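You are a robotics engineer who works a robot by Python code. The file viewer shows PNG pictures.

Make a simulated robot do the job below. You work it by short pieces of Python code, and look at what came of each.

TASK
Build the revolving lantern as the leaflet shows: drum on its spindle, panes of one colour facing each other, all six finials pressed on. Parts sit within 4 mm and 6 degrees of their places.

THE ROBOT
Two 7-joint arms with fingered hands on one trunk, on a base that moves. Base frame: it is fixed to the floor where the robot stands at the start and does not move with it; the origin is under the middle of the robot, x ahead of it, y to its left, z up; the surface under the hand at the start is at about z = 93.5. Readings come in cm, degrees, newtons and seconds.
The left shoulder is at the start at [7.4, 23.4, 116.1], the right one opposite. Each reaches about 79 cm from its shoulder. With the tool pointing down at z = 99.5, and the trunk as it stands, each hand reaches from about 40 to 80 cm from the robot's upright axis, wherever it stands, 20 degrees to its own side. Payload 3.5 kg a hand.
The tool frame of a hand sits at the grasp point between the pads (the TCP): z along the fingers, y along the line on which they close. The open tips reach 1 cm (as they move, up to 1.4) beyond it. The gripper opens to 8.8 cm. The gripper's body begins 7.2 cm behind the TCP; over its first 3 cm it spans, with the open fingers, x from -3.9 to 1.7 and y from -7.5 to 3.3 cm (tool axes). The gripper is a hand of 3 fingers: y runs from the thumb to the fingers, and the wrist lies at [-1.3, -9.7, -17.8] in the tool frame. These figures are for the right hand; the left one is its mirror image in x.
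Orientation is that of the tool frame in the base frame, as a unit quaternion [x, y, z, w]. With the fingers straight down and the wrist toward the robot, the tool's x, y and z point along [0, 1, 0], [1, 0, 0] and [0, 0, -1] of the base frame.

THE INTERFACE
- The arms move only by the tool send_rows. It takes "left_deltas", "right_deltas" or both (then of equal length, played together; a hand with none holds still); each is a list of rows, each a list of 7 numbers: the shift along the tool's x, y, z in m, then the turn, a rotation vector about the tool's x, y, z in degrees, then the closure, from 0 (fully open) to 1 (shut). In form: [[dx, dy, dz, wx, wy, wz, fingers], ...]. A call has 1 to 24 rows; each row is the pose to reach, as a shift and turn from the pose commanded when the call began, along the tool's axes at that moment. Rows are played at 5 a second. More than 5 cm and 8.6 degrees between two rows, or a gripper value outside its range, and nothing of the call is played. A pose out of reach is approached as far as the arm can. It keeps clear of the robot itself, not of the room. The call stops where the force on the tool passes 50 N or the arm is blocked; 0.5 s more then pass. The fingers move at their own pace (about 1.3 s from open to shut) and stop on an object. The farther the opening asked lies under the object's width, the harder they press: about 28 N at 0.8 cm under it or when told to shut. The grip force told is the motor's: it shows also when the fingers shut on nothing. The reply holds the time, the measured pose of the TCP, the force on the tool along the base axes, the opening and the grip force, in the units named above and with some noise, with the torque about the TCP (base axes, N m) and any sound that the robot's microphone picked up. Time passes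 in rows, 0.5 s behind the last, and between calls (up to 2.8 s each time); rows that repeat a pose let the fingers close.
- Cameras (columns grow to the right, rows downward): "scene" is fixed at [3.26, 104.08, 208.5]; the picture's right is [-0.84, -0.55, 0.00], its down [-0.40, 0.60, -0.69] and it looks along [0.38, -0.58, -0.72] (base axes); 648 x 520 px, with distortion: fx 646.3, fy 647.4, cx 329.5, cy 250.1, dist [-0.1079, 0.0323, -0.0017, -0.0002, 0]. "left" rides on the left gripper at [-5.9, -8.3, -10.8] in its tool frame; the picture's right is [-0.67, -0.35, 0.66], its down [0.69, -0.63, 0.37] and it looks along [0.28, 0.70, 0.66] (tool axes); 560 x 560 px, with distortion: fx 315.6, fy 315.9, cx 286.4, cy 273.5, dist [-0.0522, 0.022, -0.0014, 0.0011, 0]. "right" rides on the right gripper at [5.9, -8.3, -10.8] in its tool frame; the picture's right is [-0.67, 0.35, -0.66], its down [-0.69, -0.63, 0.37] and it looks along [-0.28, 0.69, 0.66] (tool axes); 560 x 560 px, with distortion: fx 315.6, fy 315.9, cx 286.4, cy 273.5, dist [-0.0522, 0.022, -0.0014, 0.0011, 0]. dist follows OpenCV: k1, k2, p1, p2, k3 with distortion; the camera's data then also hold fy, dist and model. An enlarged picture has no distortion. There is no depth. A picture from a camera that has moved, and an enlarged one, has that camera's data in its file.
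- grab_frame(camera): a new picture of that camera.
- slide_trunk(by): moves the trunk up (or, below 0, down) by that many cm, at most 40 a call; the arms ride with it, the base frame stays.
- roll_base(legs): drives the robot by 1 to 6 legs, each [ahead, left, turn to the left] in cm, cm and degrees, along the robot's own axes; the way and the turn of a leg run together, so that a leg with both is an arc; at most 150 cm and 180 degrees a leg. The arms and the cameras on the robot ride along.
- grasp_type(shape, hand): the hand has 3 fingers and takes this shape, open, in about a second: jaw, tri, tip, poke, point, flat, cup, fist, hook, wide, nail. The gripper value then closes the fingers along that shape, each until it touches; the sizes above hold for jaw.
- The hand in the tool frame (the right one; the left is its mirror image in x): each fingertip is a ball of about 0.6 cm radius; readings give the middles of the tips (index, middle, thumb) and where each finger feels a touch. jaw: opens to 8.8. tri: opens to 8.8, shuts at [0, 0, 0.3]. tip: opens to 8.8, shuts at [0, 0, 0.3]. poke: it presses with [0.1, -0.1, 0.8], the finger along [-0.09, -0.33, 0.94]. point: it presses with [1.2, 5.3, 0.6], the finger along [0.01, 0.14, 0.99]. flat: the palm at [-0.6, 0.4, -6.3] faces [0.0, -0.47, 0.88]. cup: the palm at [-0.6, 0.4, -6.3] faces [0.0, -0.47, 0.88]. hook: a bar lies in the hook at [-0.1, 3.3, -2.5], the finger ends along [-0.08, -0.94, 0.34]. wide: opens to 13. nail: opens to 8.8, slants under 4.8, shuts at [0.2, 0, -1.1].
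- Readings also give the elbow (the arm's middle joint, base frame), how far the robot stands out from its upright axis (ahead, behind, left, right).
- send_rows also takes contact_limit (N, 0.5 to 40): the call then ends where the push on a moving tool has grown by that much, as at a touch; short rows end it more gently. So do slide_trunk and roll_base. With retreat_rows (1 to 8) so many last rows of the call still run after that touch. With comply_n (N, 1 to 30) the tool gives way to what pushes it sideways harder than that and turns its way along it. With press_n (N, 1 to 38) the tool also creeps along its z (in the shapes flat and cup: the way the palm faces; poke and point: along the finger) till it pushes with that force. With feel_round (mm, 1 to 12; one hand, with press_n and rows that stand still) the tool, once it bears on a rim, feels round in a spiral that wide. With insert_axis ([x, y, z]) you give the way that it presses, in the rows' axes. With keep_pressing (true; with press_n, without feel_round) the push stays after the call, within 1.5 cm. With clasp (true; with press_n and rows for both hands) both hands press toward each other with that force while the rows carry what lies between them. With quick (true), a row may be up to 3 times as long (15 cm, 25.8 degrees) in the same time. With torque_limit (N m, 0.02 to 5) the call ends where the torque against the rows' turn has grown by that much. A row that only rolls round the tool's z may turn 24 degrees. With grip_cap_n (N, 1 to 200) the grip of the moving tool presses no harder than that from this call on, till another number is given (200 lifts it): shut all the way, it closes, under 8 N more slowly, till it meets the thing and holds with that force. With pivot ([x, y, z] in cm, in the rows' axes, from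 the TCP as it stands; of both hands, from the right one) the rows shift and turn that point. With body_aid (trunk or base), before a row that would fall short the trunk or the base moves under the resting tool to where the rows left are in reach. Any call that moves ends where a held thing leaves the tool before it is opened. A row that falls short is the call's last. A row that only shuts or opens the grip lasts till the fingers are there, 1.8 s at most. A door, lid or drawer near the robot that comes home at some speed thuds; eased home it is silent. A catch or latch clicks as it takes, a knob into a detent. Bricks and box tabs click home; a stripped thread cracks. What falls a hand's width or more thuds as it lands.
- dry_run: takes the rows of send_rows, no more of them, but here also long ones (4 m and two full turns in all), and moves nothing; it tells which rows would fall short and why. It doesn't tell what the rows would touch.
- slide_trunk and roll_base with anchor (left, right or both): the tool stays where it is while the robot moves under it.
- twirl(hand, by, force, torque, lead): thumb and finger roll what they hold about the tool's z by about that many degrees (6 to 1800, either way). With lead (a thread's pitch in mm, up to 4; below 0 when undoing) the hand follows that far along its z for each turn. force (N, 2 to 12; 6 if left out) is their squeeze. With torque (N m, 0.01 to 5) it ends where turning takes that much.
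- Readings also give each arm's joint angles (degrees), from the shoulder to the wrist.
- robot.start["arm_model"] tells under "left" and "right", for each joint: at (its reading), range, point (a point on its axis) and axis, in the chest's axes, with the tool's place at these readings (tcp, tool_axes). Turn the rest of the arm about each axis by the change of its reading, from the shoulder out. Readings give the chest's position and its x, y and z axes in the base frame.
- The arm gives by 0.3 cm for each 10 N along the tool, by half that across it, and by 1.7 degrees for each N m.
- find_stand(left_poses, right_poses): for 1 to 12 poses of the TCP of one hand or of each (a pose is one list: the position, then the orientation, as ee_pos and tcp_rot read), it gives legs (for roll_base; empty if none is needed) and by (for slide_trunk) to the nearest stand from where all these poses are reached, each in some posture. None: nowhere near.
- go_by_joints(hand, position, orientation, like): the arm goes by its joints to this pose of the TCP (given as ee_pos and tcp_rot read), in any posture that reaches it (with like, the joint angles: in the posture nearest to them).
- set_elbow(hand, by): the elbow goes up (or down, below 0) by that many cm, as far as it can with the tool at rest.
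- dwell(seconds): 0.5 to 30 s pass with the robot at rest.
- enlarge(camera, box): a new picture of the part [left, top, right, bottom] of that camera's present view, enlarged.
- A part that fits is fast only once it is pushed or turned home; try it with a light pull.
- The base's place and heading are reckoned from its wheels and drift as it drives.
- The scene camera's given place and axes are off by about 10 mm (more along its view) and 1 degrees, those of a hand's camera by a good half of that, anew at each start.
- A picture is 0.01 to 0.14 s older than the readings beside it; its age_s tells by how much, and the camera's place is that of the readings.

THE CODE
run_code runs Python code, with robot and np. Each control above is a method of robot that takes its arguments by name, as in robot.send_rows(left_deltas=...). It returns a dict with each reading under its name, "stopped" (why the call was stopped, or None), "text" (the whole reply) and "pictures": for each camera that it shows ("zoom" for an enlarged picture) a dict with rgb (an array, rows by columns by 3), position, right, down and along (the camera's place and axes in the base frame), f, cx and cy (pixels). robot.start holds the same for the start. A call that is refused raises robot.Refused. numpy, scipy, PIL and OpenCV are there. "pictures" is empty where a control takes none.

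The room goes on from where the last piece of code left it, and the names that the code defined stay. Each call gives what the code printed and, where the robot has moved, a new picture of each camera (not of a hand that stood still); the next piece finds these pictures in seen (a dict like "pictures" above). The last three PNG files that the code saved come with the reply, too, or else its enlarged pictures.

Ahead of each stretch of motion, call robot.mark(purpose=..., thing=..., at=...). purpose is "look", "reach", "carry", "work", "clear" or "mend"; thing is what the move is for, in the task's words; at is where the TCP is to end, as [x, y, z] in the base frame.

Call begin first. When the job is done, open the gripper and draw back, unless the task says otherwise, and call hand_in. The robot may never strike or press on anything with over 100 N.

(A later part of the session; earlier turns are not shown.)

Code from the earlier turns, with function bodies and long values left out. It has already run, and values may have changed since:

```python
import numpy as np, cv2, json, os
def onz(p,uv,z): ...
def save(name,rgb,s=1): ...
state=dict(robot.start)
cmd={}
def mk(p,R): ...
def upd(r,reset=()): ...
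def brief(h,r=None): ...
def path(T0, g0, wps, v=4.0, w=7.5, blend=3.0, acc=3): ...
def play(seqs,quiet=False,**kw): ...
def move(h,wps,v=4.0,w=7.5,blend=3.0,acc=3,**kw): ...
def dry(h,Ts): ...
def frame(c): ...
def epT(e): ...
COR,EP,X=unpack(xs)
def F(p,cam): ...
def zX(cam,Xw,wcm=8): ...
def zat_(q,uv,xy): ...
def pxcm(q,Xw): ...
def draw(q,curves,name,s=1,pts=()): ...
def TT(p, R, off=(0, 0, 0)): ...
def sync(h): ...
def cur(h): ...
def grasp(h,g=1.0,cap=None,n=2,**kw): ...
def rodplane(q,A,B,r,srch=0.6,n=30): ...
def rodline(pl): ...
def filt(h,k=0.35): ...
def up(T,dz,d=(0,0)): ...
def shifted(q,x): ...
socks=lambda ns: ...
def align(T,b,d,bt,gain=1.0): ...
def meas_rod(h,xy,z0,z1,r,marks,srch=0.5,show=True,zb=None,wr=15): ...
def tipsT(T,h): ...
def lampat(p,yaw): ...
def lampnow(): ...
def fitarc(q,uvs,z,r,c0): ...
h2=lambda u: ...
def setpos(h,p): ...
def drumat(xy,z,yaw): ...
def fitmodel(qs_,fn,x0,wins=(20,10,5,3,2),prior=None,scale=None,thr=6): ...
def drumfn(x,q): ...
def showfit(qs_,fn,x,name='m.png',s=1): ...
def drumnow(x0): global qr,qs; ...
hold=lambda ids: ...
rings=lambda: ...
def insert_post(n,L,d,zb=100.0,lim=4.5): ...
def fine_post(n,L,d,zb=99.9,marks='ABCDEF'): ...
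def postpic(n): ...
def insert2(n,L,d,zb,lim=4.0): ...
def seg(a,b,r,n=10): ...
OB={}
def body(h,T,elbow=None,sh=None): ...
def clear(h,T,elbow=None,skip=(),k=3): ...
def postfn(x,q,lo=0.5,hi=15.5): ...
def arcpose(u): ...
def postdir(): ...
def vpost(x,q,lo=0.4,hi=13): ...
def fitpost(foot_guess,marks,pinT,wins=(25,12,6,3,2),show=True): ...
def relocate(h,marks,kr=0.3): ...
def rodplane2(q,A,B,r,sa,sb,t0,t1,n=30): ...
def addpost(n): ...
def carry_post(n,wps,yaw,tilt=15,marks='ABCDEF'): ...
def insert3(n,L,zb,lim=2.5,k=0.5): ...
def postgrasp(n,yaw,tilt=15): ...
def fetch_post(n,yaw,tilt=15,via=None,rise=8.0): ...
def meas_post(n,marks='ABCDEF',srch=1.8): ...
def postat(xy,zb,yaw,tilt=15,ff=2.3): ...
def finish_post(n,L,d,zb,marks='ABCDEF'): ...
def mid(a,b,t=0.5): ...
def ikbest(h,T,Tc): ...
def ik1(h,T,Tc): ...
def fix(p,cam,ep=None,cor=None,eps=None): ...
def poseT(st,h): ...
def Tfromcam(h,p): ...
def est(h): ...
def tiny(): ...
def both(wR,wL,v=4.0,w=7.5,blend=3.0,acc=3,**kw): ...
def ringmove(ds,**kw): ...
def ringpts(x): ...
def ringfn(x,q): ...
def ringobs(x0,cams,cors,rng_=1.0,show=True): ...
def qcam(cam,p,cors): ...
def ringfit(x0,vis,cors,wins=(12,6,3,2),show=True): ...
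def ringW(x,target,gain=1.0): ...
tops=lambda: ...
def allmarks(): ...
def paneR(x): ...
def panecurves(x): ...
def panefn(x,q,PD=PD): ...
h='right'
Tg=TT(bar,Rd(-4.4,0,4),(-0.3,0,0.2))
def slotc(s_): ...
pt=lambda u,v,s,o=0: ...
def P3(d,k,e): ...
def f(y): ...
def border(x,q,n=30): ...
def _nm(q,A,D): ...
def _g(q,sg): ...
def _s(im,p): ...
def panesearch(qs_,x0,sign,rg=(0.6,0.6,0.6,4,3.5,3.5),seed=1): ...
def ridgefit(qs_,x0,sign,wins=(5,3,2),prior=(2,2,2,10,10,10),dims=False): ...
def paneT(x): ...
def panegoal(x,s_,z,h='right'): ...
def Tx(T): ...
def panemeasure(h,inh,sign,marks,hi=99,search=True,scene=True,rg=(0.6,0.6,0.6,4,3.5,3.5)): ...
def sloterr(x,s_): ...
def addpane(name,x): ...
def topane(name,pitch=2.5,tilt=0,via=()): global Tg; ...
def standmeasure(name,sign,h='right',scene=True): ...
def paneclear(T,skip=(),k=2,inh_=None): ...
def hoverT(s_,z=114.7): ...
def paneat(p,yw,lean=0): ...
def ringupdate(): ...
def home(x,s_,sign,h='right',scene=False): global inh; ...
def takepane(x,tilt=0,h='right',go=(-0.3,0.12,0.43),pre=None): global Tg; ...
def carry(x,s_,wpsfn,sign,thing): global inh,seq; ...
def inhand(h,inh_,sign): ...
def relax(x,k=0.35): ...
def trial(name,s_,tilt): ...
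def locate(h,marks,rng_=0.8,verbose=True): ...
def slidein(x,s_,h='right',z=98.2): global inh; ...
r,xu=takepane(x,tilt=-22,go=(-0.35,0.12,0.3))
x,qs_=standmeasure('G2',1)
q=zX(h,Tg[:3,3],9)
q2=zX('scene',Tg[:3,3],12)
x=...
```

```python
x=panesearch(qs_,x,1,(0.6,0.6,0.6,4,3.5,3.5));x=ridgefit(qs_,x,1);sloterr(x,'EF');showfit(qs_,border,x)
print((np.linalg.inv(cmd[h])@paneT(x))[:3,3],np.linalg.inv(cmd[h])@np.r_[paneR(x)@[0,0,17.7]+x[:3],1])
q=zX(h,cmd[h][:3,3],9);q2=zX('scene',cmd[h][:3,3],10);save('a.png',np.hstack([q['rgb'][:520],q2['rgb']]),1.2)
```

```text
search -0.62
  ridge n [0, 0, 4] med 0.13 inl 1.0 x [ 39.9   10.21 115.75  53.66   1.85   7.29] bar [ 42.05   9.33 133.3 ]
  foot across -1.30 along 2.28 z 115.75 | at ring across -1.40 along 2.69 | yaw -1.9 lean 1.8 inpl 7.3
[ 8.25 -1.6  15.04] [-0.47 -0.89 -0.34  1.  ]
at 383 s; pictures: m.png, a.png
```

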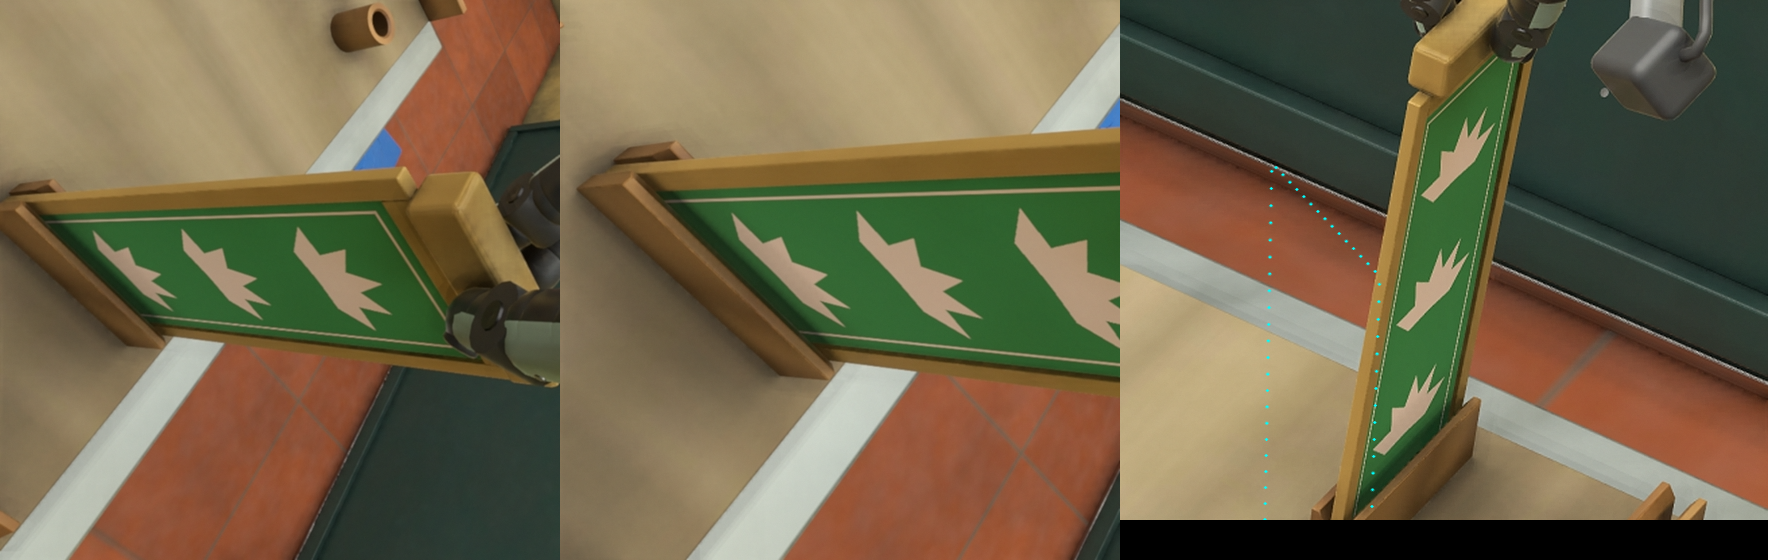

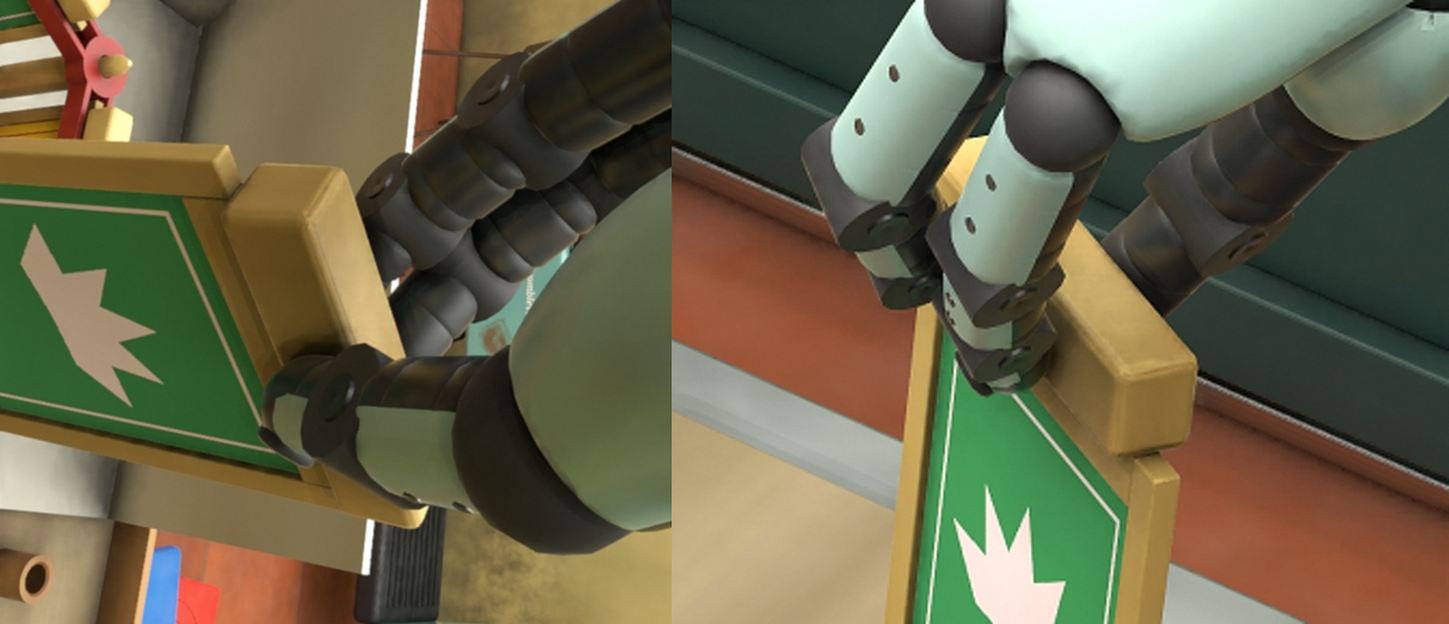

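```python
x0=np.array([41.84,10.84,115.11,51.4,-1.09,3.49])
x,qs_=panemeasure(h,np.linalg.inv(cmd[h])@paneT(x0),1,allmarks(),rg=(.5,.5,.5,4,3.5,3));sloterr(x,'EF')
print((np.linalg.inv(cmd[h])@paneT(x))[:3,3],np.linalg.inv(cmd[h])@np.r_[paneR(x)@[0,0,17.7]+x[:3],1])
```

```text
locate right 12 [-0.19 -0.21  0.02  0.12 -0.01  0.12] res 2.0
  actual-cmd [-0.   -0.    0.01] [-0.07 -0.02 -0.07]
  search -10.71
  ridge n [87, 58, 82] med 0.19 inl 0.99 x [ 41.62  11.43 115.13  51.55  -2.32   5.55] bar [ 42.51   9.81 132.73]
  foot across 0.68 along 1.56 z 115.13 | at ring across 0.79 along 1.80 | yaw -4.1 lean -2.3 inpl 5.6
[ 7.82  0.36 15.92] [-0.37 -0.24  0.23  1.  ]
at 383 s; pictures: m.png
```

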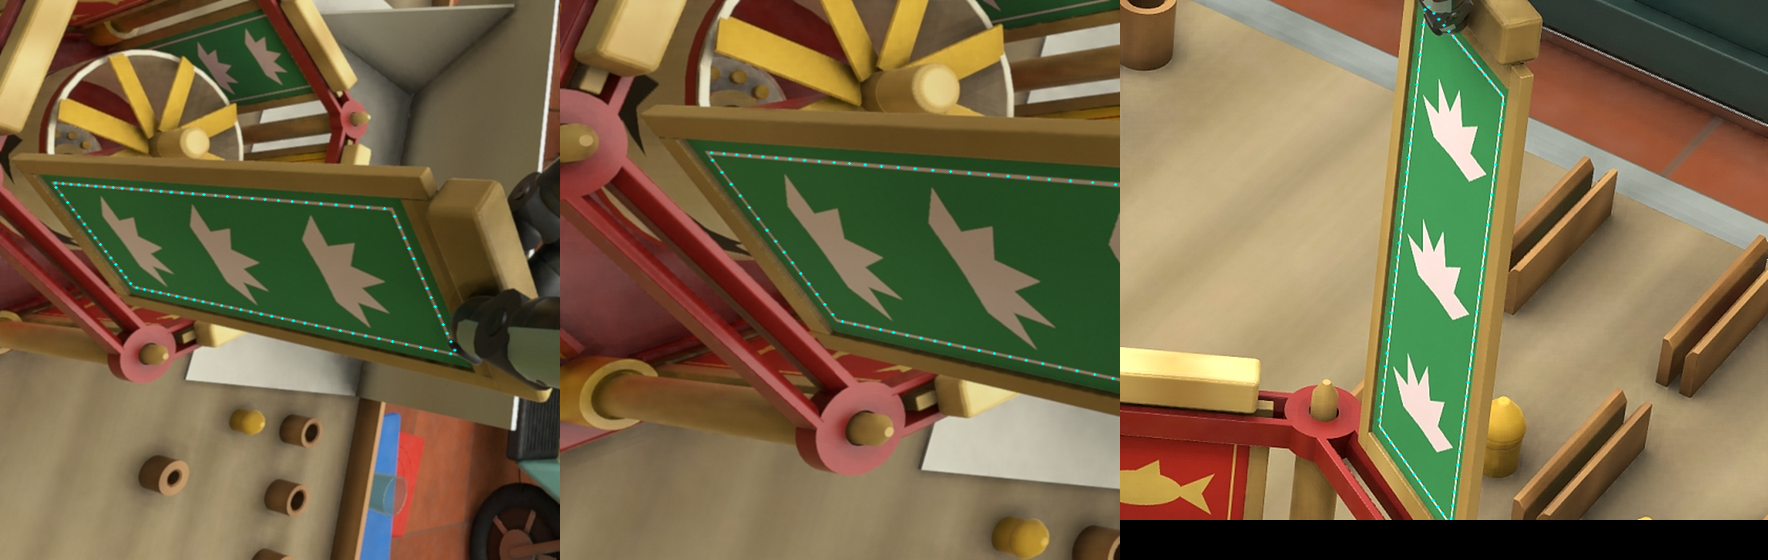

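```python
xr=relax(x,0.2)
Ta=panegoal(xr,'EF',114.0);Tb=panegoal(xr,'EF',95.8)
d=dry(h,[Ta,up(Ta,-4),up(Ta,-9),Tb]);print(d,clear(h,Tb))
if d.startswith('every'):
    inh=np.linalg.inv(cmd[h])@paneT(xr)
    r=move(h,[(Ta,1.0)],v=0.5,w=1.8,acc=2,contact_limit=2.5);print(state[h+'_fingertips'])
    x,qs_=panemeasure(h,inh,1,allmarks(),rg=(.4,.4,.4,4,3.5,3.5));sloterr(x,'EF');print((np.linalg.inv(cmd[h])@paneT(x))[:3,3])
```

```text
every row is in reach
right fingertips at the last pose, as now bent (base frame): [[42.5, 11.4, 113.0], [43.5, 10.6, 113.7], [41.8, 9.4, 113.4]] [(4.0, 'knuckle', 'pDE'), (4.0, 'knuckle', 'postE'), (4.8, 'knuckle', 'ring')]
right t 384.4 pos [42.42, 10.63, 131.82] err [ 0.07  0.26 -0.05] 0.6 F [-0.3, -0.7, -1.0] M [0.0, 0.02, -0.01] open 0.54 gf 7.5 q [123.9, 69.0, -106.4, 128.8, -117.7, 51.7, -166.1] stop None
[[0.55, 0.61, 0.45], [-0.97, 0.46, 0.31], [0.05, -1.4, 0.33]]
locate right 13 [-0.04 -0.19 -0.08  0.18 -0.11  0.27] res 1.7
  actual-cmd [-0.06 -0.04 -0.11] [ 0.06  0.36 -0.51]
  search -11.15
  ridge n [87, 59, 82] med 0.21 inl 1.0 x [ 42.5   10.   113.99  54.84  -0.25  -0.05] bar [ 42.45   9.95 131.68]
  foot across 0.00 along 0.02 z 113.99 | at ring across -0.01 along 0.02 | yaw -0.8 lean -0.3 inpl -0.0
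[ 7.43  0.38 16.01]
at 384 s; pictures: scene, right, m.png
```

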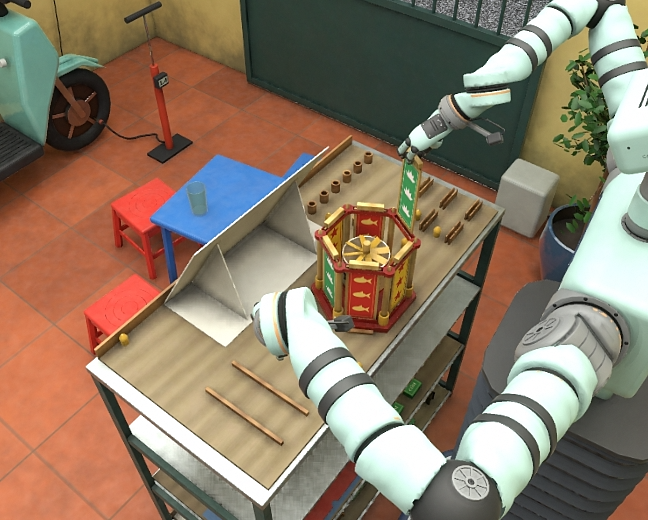

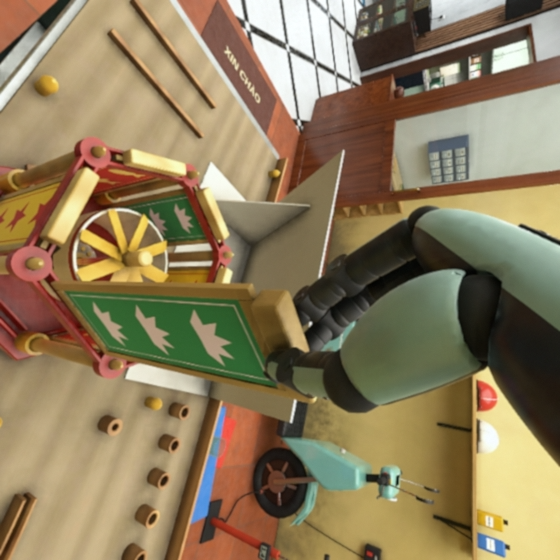

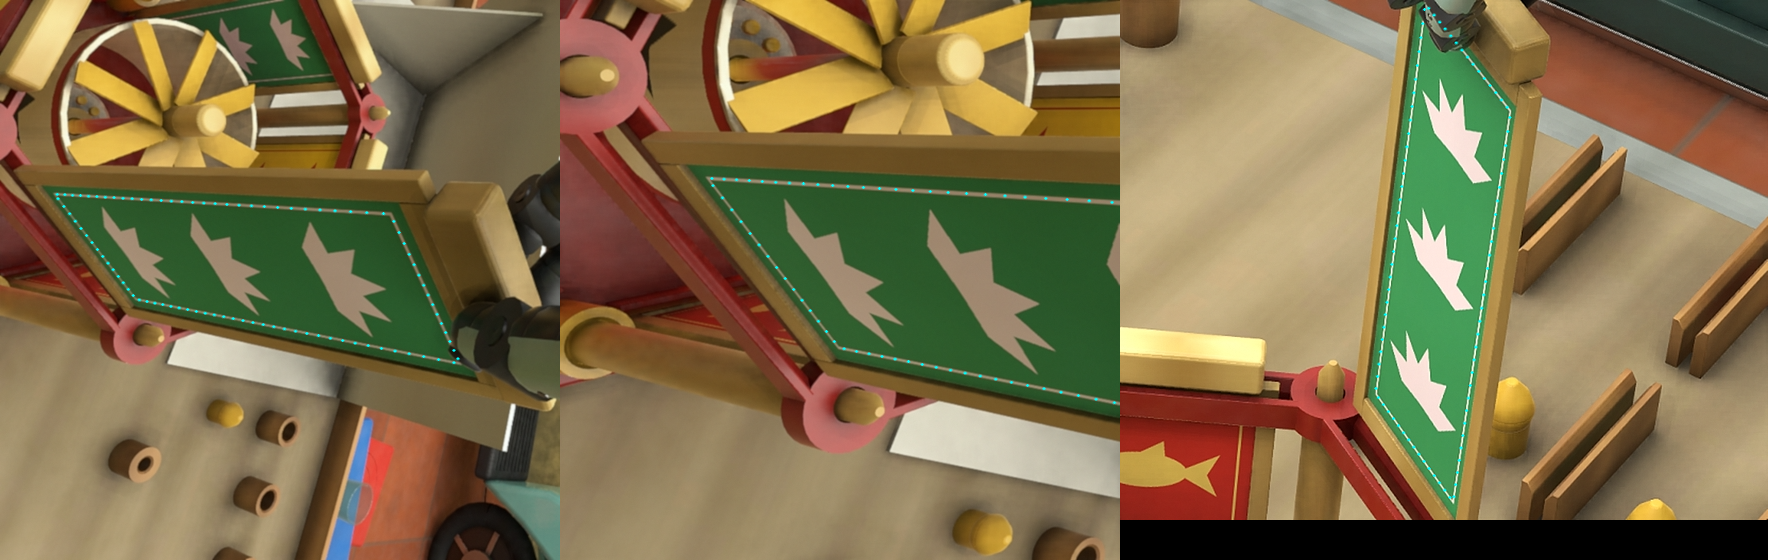

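```python
cx_=locate(h,allmarks())
q0=shifted(fix(frame(h),h),cx_);p4=onz(q0,np.array([[47,85.]]),96.2)[0];print(p4)
FQ={'f4':[shifted(fix(zX(h,p4,6),h),cx_)],'f2':[shifted(fix(zX(h,X['f2']-[0,0,1.3],6),h),cx_)],'f1':[shifted(fix(zX(h,X['f1']-[0,0,1.3],6),h),cx_)]}
X['f4']=np.r_[p4[:2],97.4]
Tb=panegoal(x,'EF',99.5);inh=np.linalg.inv(cmd[h])@paneT(x)
r=move(h,[(up(mk(cmd[h][:3,3],cmd[h][:3,:3]),-1.5),1.0),(Tb,1.0)],v=1.2,contact_limit=2.5);print(state[h+'_fingertips'])
x,qs_=panemeasure(h,inh,1,allmarks(),rg=(.4,.4,.4,3,2.5,2.5),scene=False)
sloterr(x,'EF');print((np.linalg.inv(cmd[h])@paneT(x))[:3,3])
```

```text
locate right 13 [-0.05 -0.19 -0.08  0.18 -0.11  0.27] res 1.7
[37.79 35.73 96.2 ]
right t 385.7 pos [42.6, 10.76, 130.96] err [0. 0. 0.] 0.0 F [-0.4, 0.1, 0.5] M [0.0, 0.04, 0.02] open 0.53 gf 8.3 q [122.8, 68.5, -106.6, 128.9, -119.7, 51.4, -164.6] stop stopped in row 3 (right hand): the force on the tool changed by as much as was asked; the commanded pose now lies on the row's line, as far along as the tool got
[[0.55, 0.61, 0.45], [-0.92, 0.47, 0.47], [-0.13, -1.39, 0.2]]
locate right 10 [-0.17 -0.06 -0.17  0.02 -0.19  0.09] res 4.4
  actual-cmd [-0.22 -0.19 -0.07] [-0.12 -0.02 -0.06]
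  search -6.21
  ridge n [87, 59] med 0.1 inl 1.0 x [ 41.77   9.57 113.11  56.43   3.16   1.39] bar [ 42.66  10.14 130.78]
  foot across -0.77 along 0.38 z 113.11 | at ring across -0.82 along 0.40 | yaw 0.8 lean 3.2 inpl 1.4
[ 7.71 -0.61 15.9 ]
at 386 s; pictures: scene, right, m.png
```

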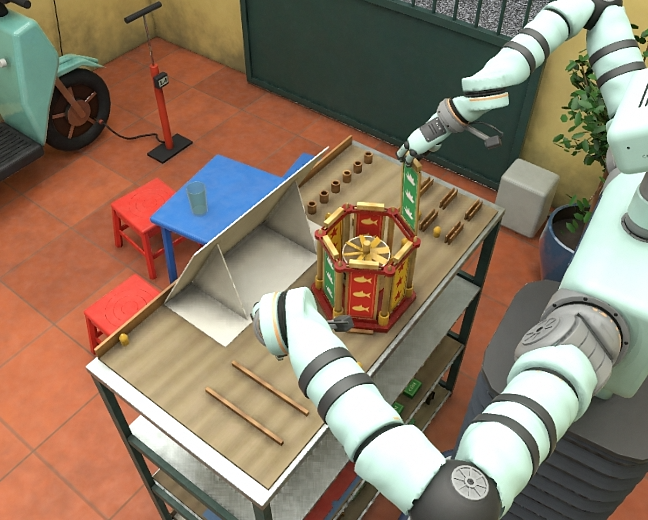

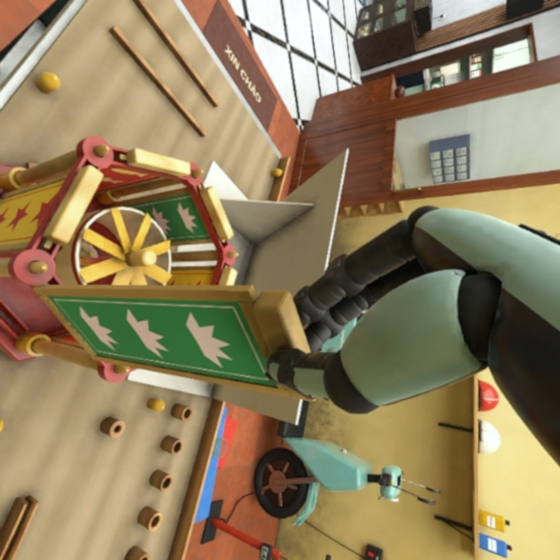

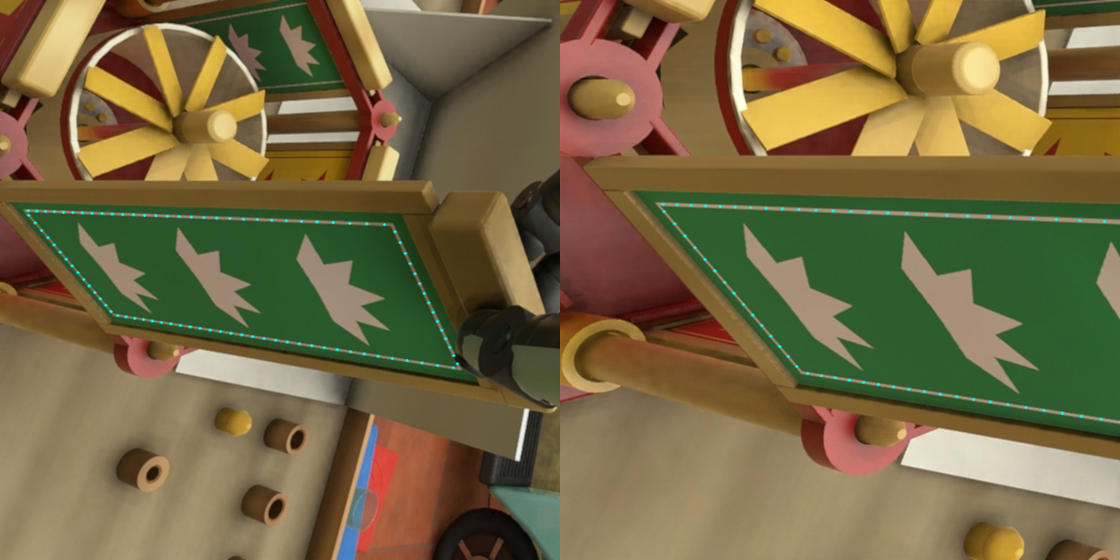

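```python
robot.mark(purpose='mend',thing='green pane',at=[42.5,10.5,131.3])
xr=relax(x,0.2)
Ta=panegoal(xr,'EF',113.45);inh=np.linalg.inv(cmd[h])@paneT(xr)
print(dry(h,[Ta]))
seq=[(up(cmd[h],0.35),1.0)]+path(up(cmd[h],0.35),1.0,[(Ta,1.0)],v=0.4,w=1.4,acc=2)
r=play({h:seq},contact_limit=2.5);print(state[h+'_fingertips'])
x,qs_=panemeasure(h,inh,1,allmarks(),rg=(.4,.4,.4,4,4,3.5));sloterr(x,'EF');print((np.linalg.inv(cmd[h])@paneT(x))[:3,3])
```

```text
every row is in reach
right fingertips at the last pose, as now bent (base frame): [[42.4, 11.2, 130.9], [43.4, 10.4, 131.6], [41.7, 9.2, 131.3]]
right t 387.0 pos [42.2, 10.42, 131.45] err [-0.05 -0.    0.19] 0.72 F [-0.3, -0.5, -1.1] M [0.02, 0.01, -0.02] open 0.53 gf 8.2 q [122.3, 70.3, -106.0, 131.8, -125.9, 51.6, -159.7] stop None
[[0.55, 0.61, 0.45], [-0.92, 0.47, 0.47], [-0.13, -1.39, 0.2]]
locate right 11 [-0.17 -0.22 -0.11  0.06  0.    0.17] res 2.6
  actual-cmd [-0.05 -0.08  0.09] [-0.45 -0.2   0.24]
  search -10.93
  ridge n [88, 57, 85] med 0.27 inl 0.99 x [ 42.31   9.96 113.58  56.16  -0.1    0.14] bar [ 42.33   9.91 131.28]
  foot across -0.14 along 0.16 z 113.58 | at ring across -0.15 along 0.16 | yaw 0.6 lean -0.1 inpl 0.1
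[ 7.8  -0.64 15.82]
at 387 s; pictures: scene, right, m.png
```

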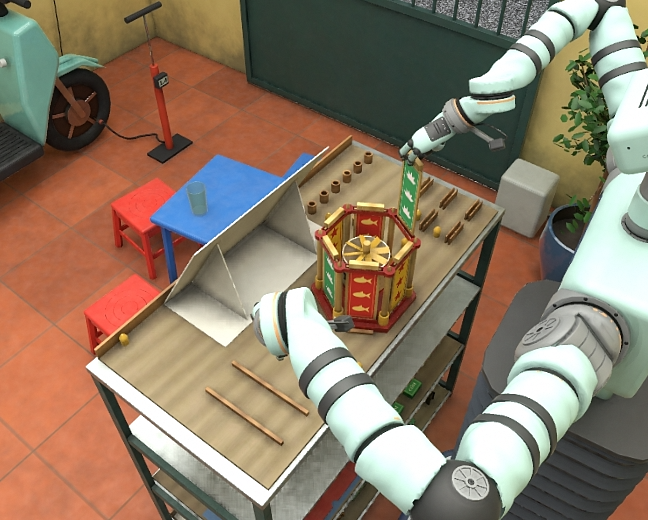

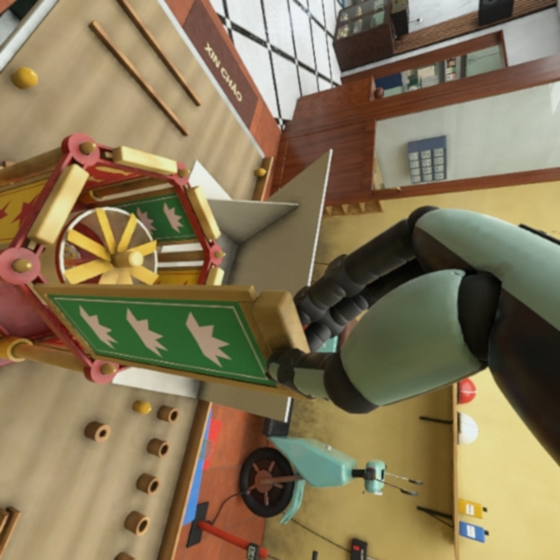

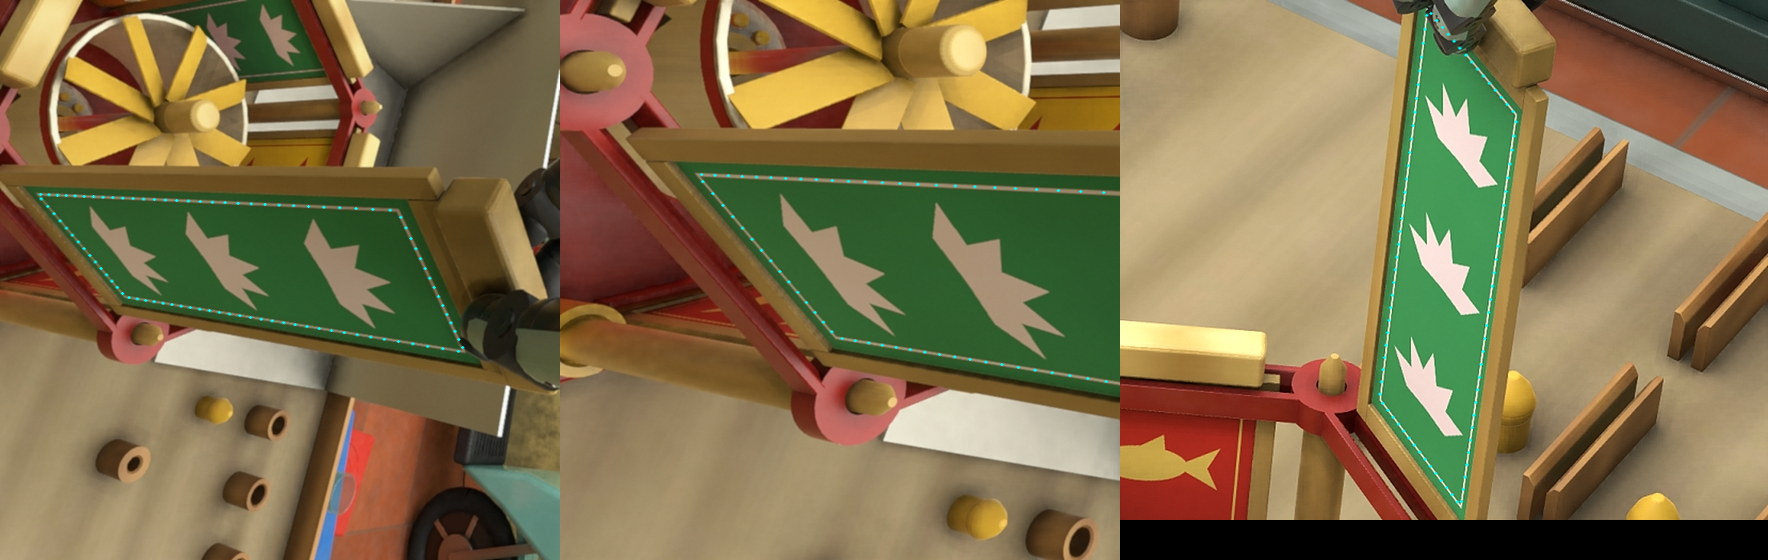

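```python
robot.mark(purpose='carry',thing='green pane',at=[42.4,10.4,114.0])
Ta=panegoal(x,'EF',113.3);Tb=panegoal(x,'EF',99.5);inh=np.linalg.inv(cmd[h])@paneT(x)
seq=[(Ta,1.0)]+path(Ta,1.0,[(Tb,1.0)],v=1.2,acc=3)
r=play({h:seq},contact_limit=2.5);print(state[h+'_fingertips'])
x,qs_=panemeasure(h,inh,1,allmarks(),rg=(.4,.4,.4,3,2.5,2.5),scene=False)
sloterr(x,'EF');print((np.linalg.inv(cmd[h])@paneT(x))[:3,3])
```

```text
right t 393.2 pos [42.63, 10.48, 117.4] err [0.23 0.05 0.13] 0.41 F [0.2, -0.3, 0.5] M [0.03, 0.0, 0.03] open 0.56 gf 8.7 q [99.7, 61.0, -108.5, 132.1, -163.1, 56.5, -140.5] stop None
[[0.55, 0.61, 0.45], [-0.92, 0.54, 0.33], [0.0, -1.38, 0.33]]
locate right 11 [-0.19 -0.17 -0.16  0.19 -0.13  0.17] res 2.2
  actual-cmd [ 0.04 -0.14  0.03] [-0.25  0.03  0.27]
  search -6.21
  ridge n [77, 54] med 0.08 inl 1.0 x [42.82 10.21 99.44 55.04 -1.08  0.12] bar [ 42.66   9.91 117.14]
  foot across 0.35 along -0.13 z 99.44 | at ring across 0.09 along -0.15 | yaw -0.6 lean -1.1 inpl 0.1
[ 7.82 -0.21 15.92]
at 393 s; pictures: scene, right, m.png
```

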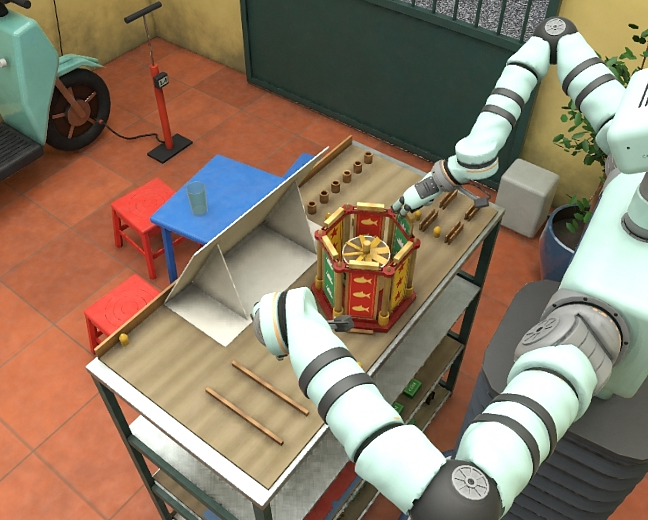

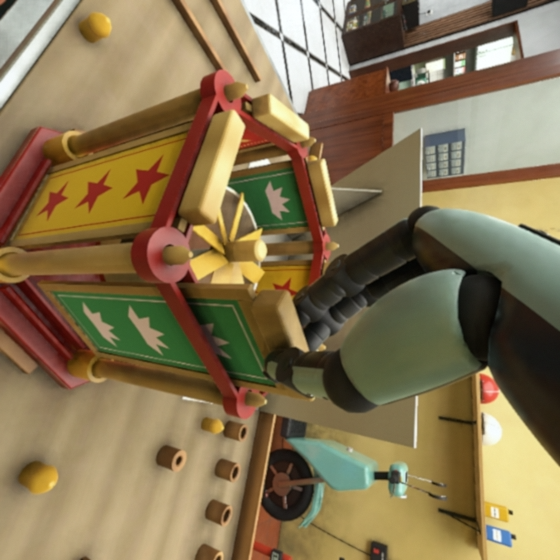

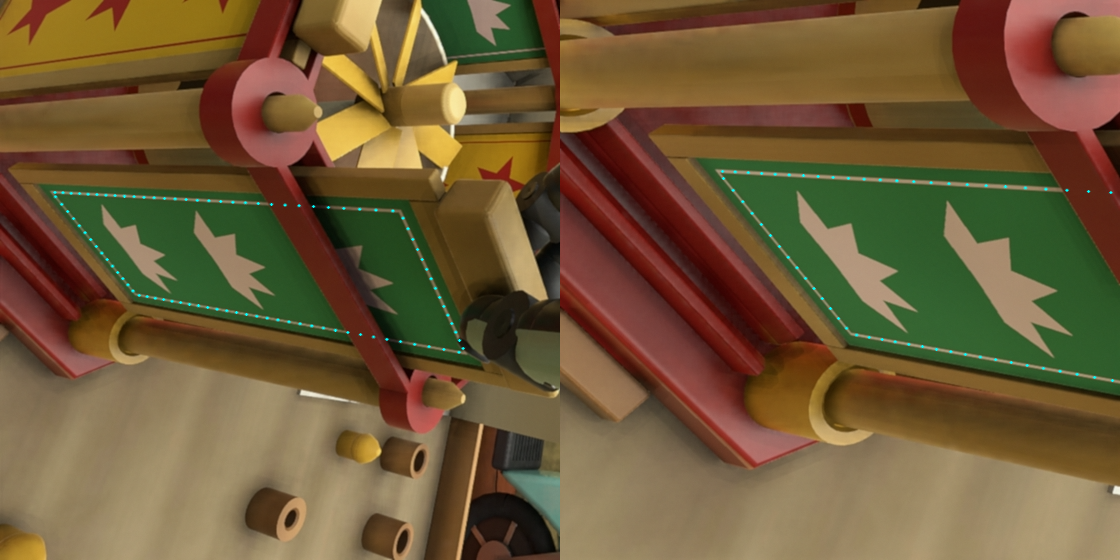

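```python
cx_=locate(h,allmarks())
for n in ('f4','f3','f2'): FQ.setdefault(n,[]).append(shifted(fix(zX(h,X[n]-[0,0,1.3],6),h),cx_))
Ta=panegoal(x,'EF',99.15);Tb=panegoal(x,'EF',95.8);inh=np.linalg.inv(cmd[h])@paneT(x)
seq=path(cmd[h],1.0,[(Ta,1.0)],v=0.3,w=1.0,acc=1)+path(Ta,1.0,[(Tb,1.0)],v=0.4,acc=1)
r=play({h:seq},contact_limit=2.5)
x,qs_=panemeasure(h,inh,1,allmarks(),rg=(.4,.4,.3,2,3,2),scene=False)
sloterr(x,'EF');print((np.linalg.inv(cmd[h])@paneT(x))[:3,3])
q=fix(zX('scene',np.r_[slotc('EF')[0]],13),'scene');draw(q,panecurves(np.r_[slotc('EF')[1][:2],96.05,55.6,0,0]),'a.png',1.3)
```

```text
locate right 11 [-0.18 -0.17 -0.16  0.19 -0.13  0.17] res 2.2
right t 395.1 pos [42.44, 10.59, 115.42] err [0. 0. 0.] 0.0 F [0.3, 0.0, 0.0] M [0.0, 0.0, -0.01] open 0.57 gf 8.4 q [81.6, 61.2, -91.8, 131.0, -164.4, 65.3, -156.4] stop None
locate right 13 [-0.12 -0.11 -0.09 -0.   -0.03  0.16] res 2.0
  actual-cmd [-0.09 -0.17 -0.11] [0.09 0.09 0.11]
  search -6.18
  ridge n [68, 57] med 0.13 inl 0.99 x [42.69  9.94 97.35 54.88 -0.02 -0.52] bar [ 42.55  10.03 115.05]
  foot across 0.06 along -0.17 z 97.35 | at ring across 0.04 along -0.03 | yaw -0.7 lean -0.0 inpl -0.5
[ 7.79 -0.19 16.06]
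at 395 s; pictures: scene, right, m.png, a.png
```

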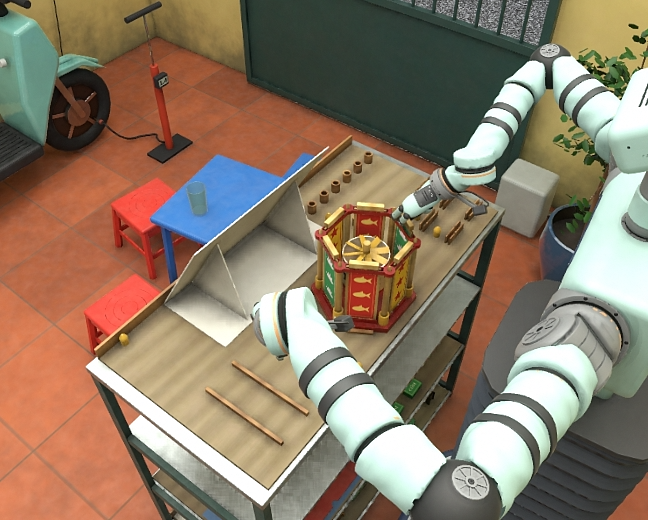

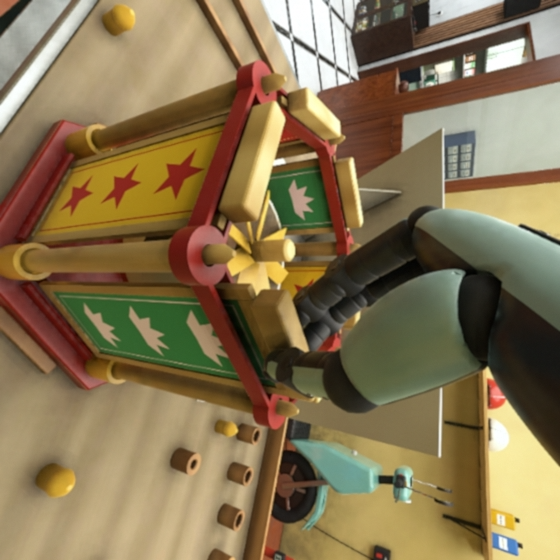

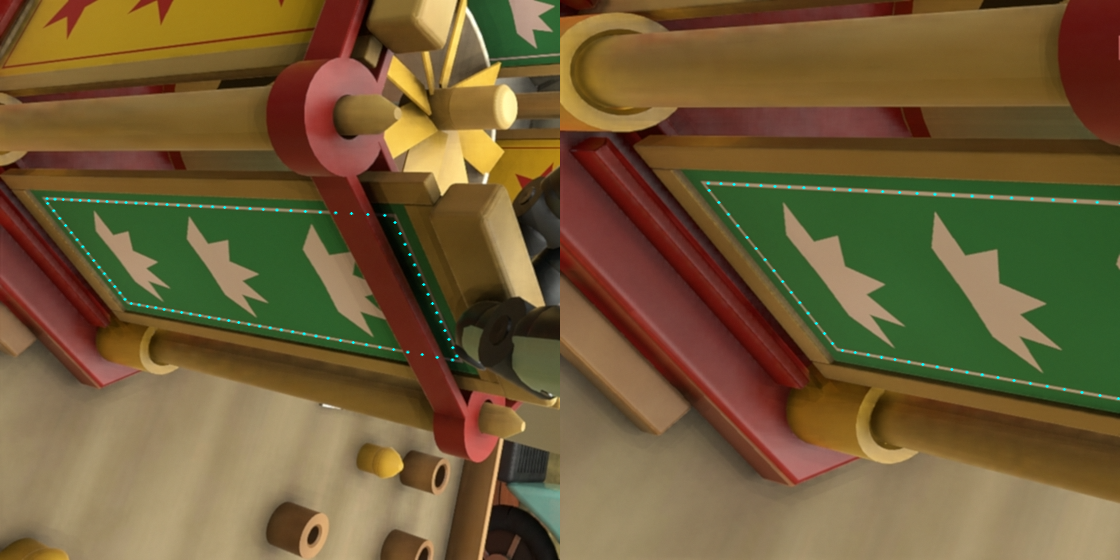

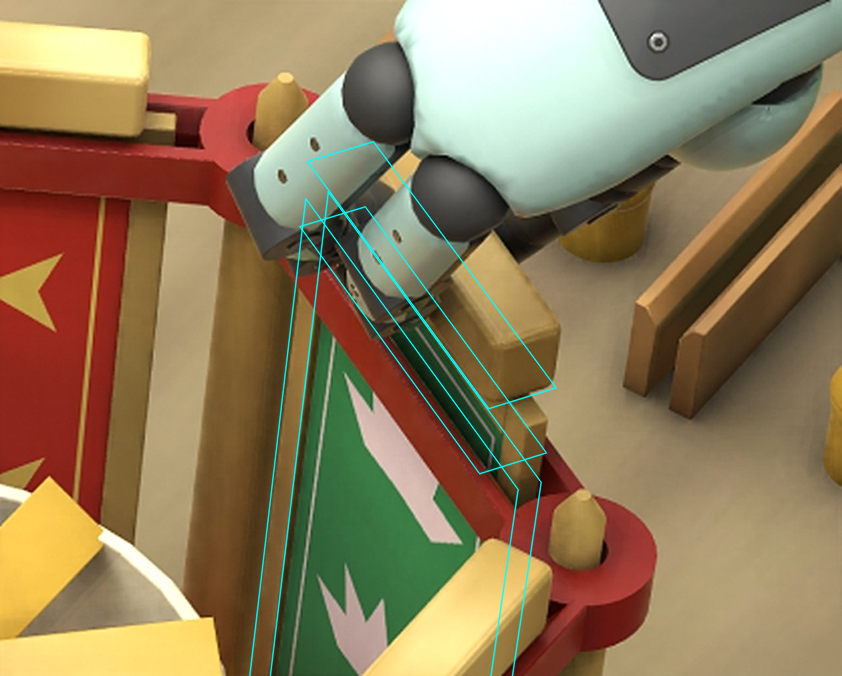

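```python
print(r['text']);print(robot.start['arm_model']['right']['range'])
Tb=panegoal(x,'EF',95.9)
print(dry(h,[up(Tb,1.0),up(Tb,0.5),Tb]))
print(dry(h,[up(cmd[h],-.5),up(cmd[h],-1),up(cmd[h],-1.4)]))
```

```text
time: 395.1
left_ee_pos: [41.43, 58.41, 128.27]
left_tcp_rot: [0.865, 0.502, 0.001, 0.002]
left_force: [0.0, -0.3, 0.1]
left_ft_torque: [0.03, -0.02, -0.02]
left_opening: 2.8
left_grip_force: 0.1
left_shape: jaw
left_fingertips: [[-0.46, 2.1, 0.38], [0.93, 2.11, 0.37], [-0.04, -2.12, 0.19]]
left_joint angles: [35.3, 103.5, -28.9, 113.9, 124.0, -61.2, 12.6]
left_elbow: [6.45, 74.96, 145.98]
right_ee_pos: [42.44, 10.59, 115.42]
right_tcp_rot: [0.259, 0.935, -0.066, 0.232]
right_force: [0.3, 0.0, 0.0]
right_ft_torque: [0.0, 0.0, -0.01]
right_opening: 0.57
right_grip_force: 8.4
right_shape: jaw
right_fingertips: [[0.55, 0.61, 0.45], [-0.92, 0.54, 0.33], [0.0, -1.38, 0.33]]
right_touch: [[0.52, 0.13, 0.33], [-0.84, 0.2, 0.33], [-0.02, -1.05, 0.31]]
right_joint angles: [81.6, 61.2, -91.8, 131.0, -164.4, 65.3, -156.4]
right_elbow: [27.18, -20.84, 141.24]
right hand out of reach, approached as far as the arm can: row 8 (row 8: joint 5 at its end (1 is at the shoulder); short by 0.4 cm and 0.0 degrees)
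right joints allow a turn about the tool's z of: [0.0, -30.0]
trunk travel left (down, up): [-45.0, 0.4]
robot x, y, heading: [1.06, 21.7, 0.1]
stands out: [46.3, 23.5, 60.2, 49.6]
chest position: [-2.17, 21.8, 137.68]
chest axes: [[1.0, 0.0023, -0.0017], [-0.0023, 1.0, -0.001], [0.0017, 0.001, 1.0]]
[[-66.0, 170.0], [-23.0, 147.0], [-147.0, 147.0], [2.0, 144.0], [-164.0, 164.0], [-164.0, 164.0], [-172.0, 172.0]]
right hand would fall short: row 3 (row 3: joint 5 at its end (1 is at the shoulder); short by 0.6 cm and 0.0 degrees; another posture of the arm reaches the last pose; with body_aid the robot looks for a place from which the rows are in reach)
right fingertips at the last pose, as now bent (base frame): [[42.5, 11.0, 113.2], [43.5, 10.4, 113.9], [41.9, 9.1, 113.5]]
right hand would fall short: row 2, 3 (row 2: joint 5 at its end (1 is at the shoulder); short by 0.6 cm and 0.0 degrees; another posture of the arm reaches the last pose; with body_aid the robot looks for a place from which the rows are in reach)
right fingertips at the last pose, as now bent (base frame): [[42.6, 11.1, 113.2], [43.5, 10.4, 113.9], [41.9, 9.2, 113.5]]
at 395 s; pictures: scene
```

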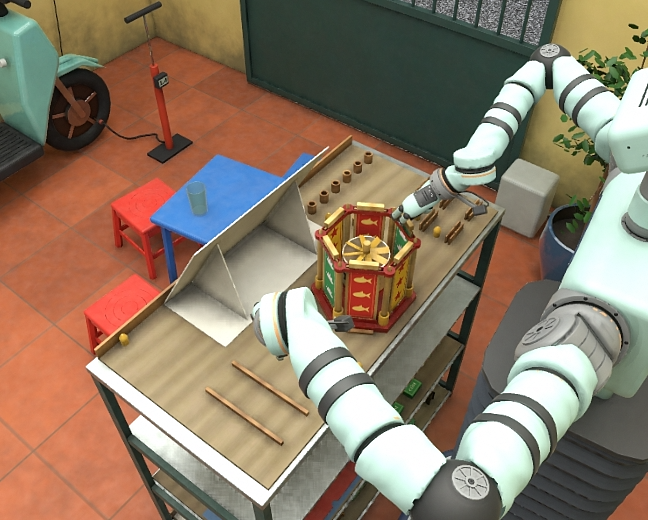

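```python
inh=np.linalg.inv(cmd[h])@paneT(x)
r=upd(robot.slide_trunk(by=-1.35,contact_limit=2.5),reset=('left','right'));print(r['stopped']);brief(h)
x,qs_=panemeasure(h,inh,1,allmarks(),rg=(.4,.4,.3,2,3,2),scene=False)
sloterr(x,'EF');print((np.linalg.inv(cmd[h])@paneT(x))[:3,3])
q=fix(zX('scene',np.r_[slotc('EF')[0]],13),'scene');draw(q,panecurves(np.r_[slotc('EF')[1][:2],96.05,55.6,0,0]),'a.png',1.3)
```

```text
the force on the tool changed by as much as was asked; the commanded pose is now the measured one
right t 396.7 pos [42.39, 10.32, 114.07] err [0. 0. 0.] 0.0 F [1.7, 0.0, 1.3] M [-0.01, 0.01, 0.01] open 0.61 gf 8.1 q [78.0, 61.3, -88.2, 131.0, -164.7, 66.9, -159.6] stop the force on the tool changed by as much as was asked; the commanded pose is now the measured one
locate right 11 [-0.05 -0.21 -0.03 -0.05  0.04  0.25] res 2.3
  actual-cmd [ 0.02 -0.01 -0.01] [ 0.03  0.14 -0.23]
  search -6.07
  ridge n [71, 58] med 0.09 inl 1.0 x [42.81  9.88 95.5  55.32 -0.32 -0.63] bar [ 42.6    9.91 113.2 ]
  foot across 0.08 along -0.30 z 95.50 | at ring across -0.03 along -0.11 | yaw -0.3 lean -0.3 inpl -0.6
[ 8.06 -0.11 16.59]
at 397 s; pictures: scene, right, left, m.png, a.png
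```

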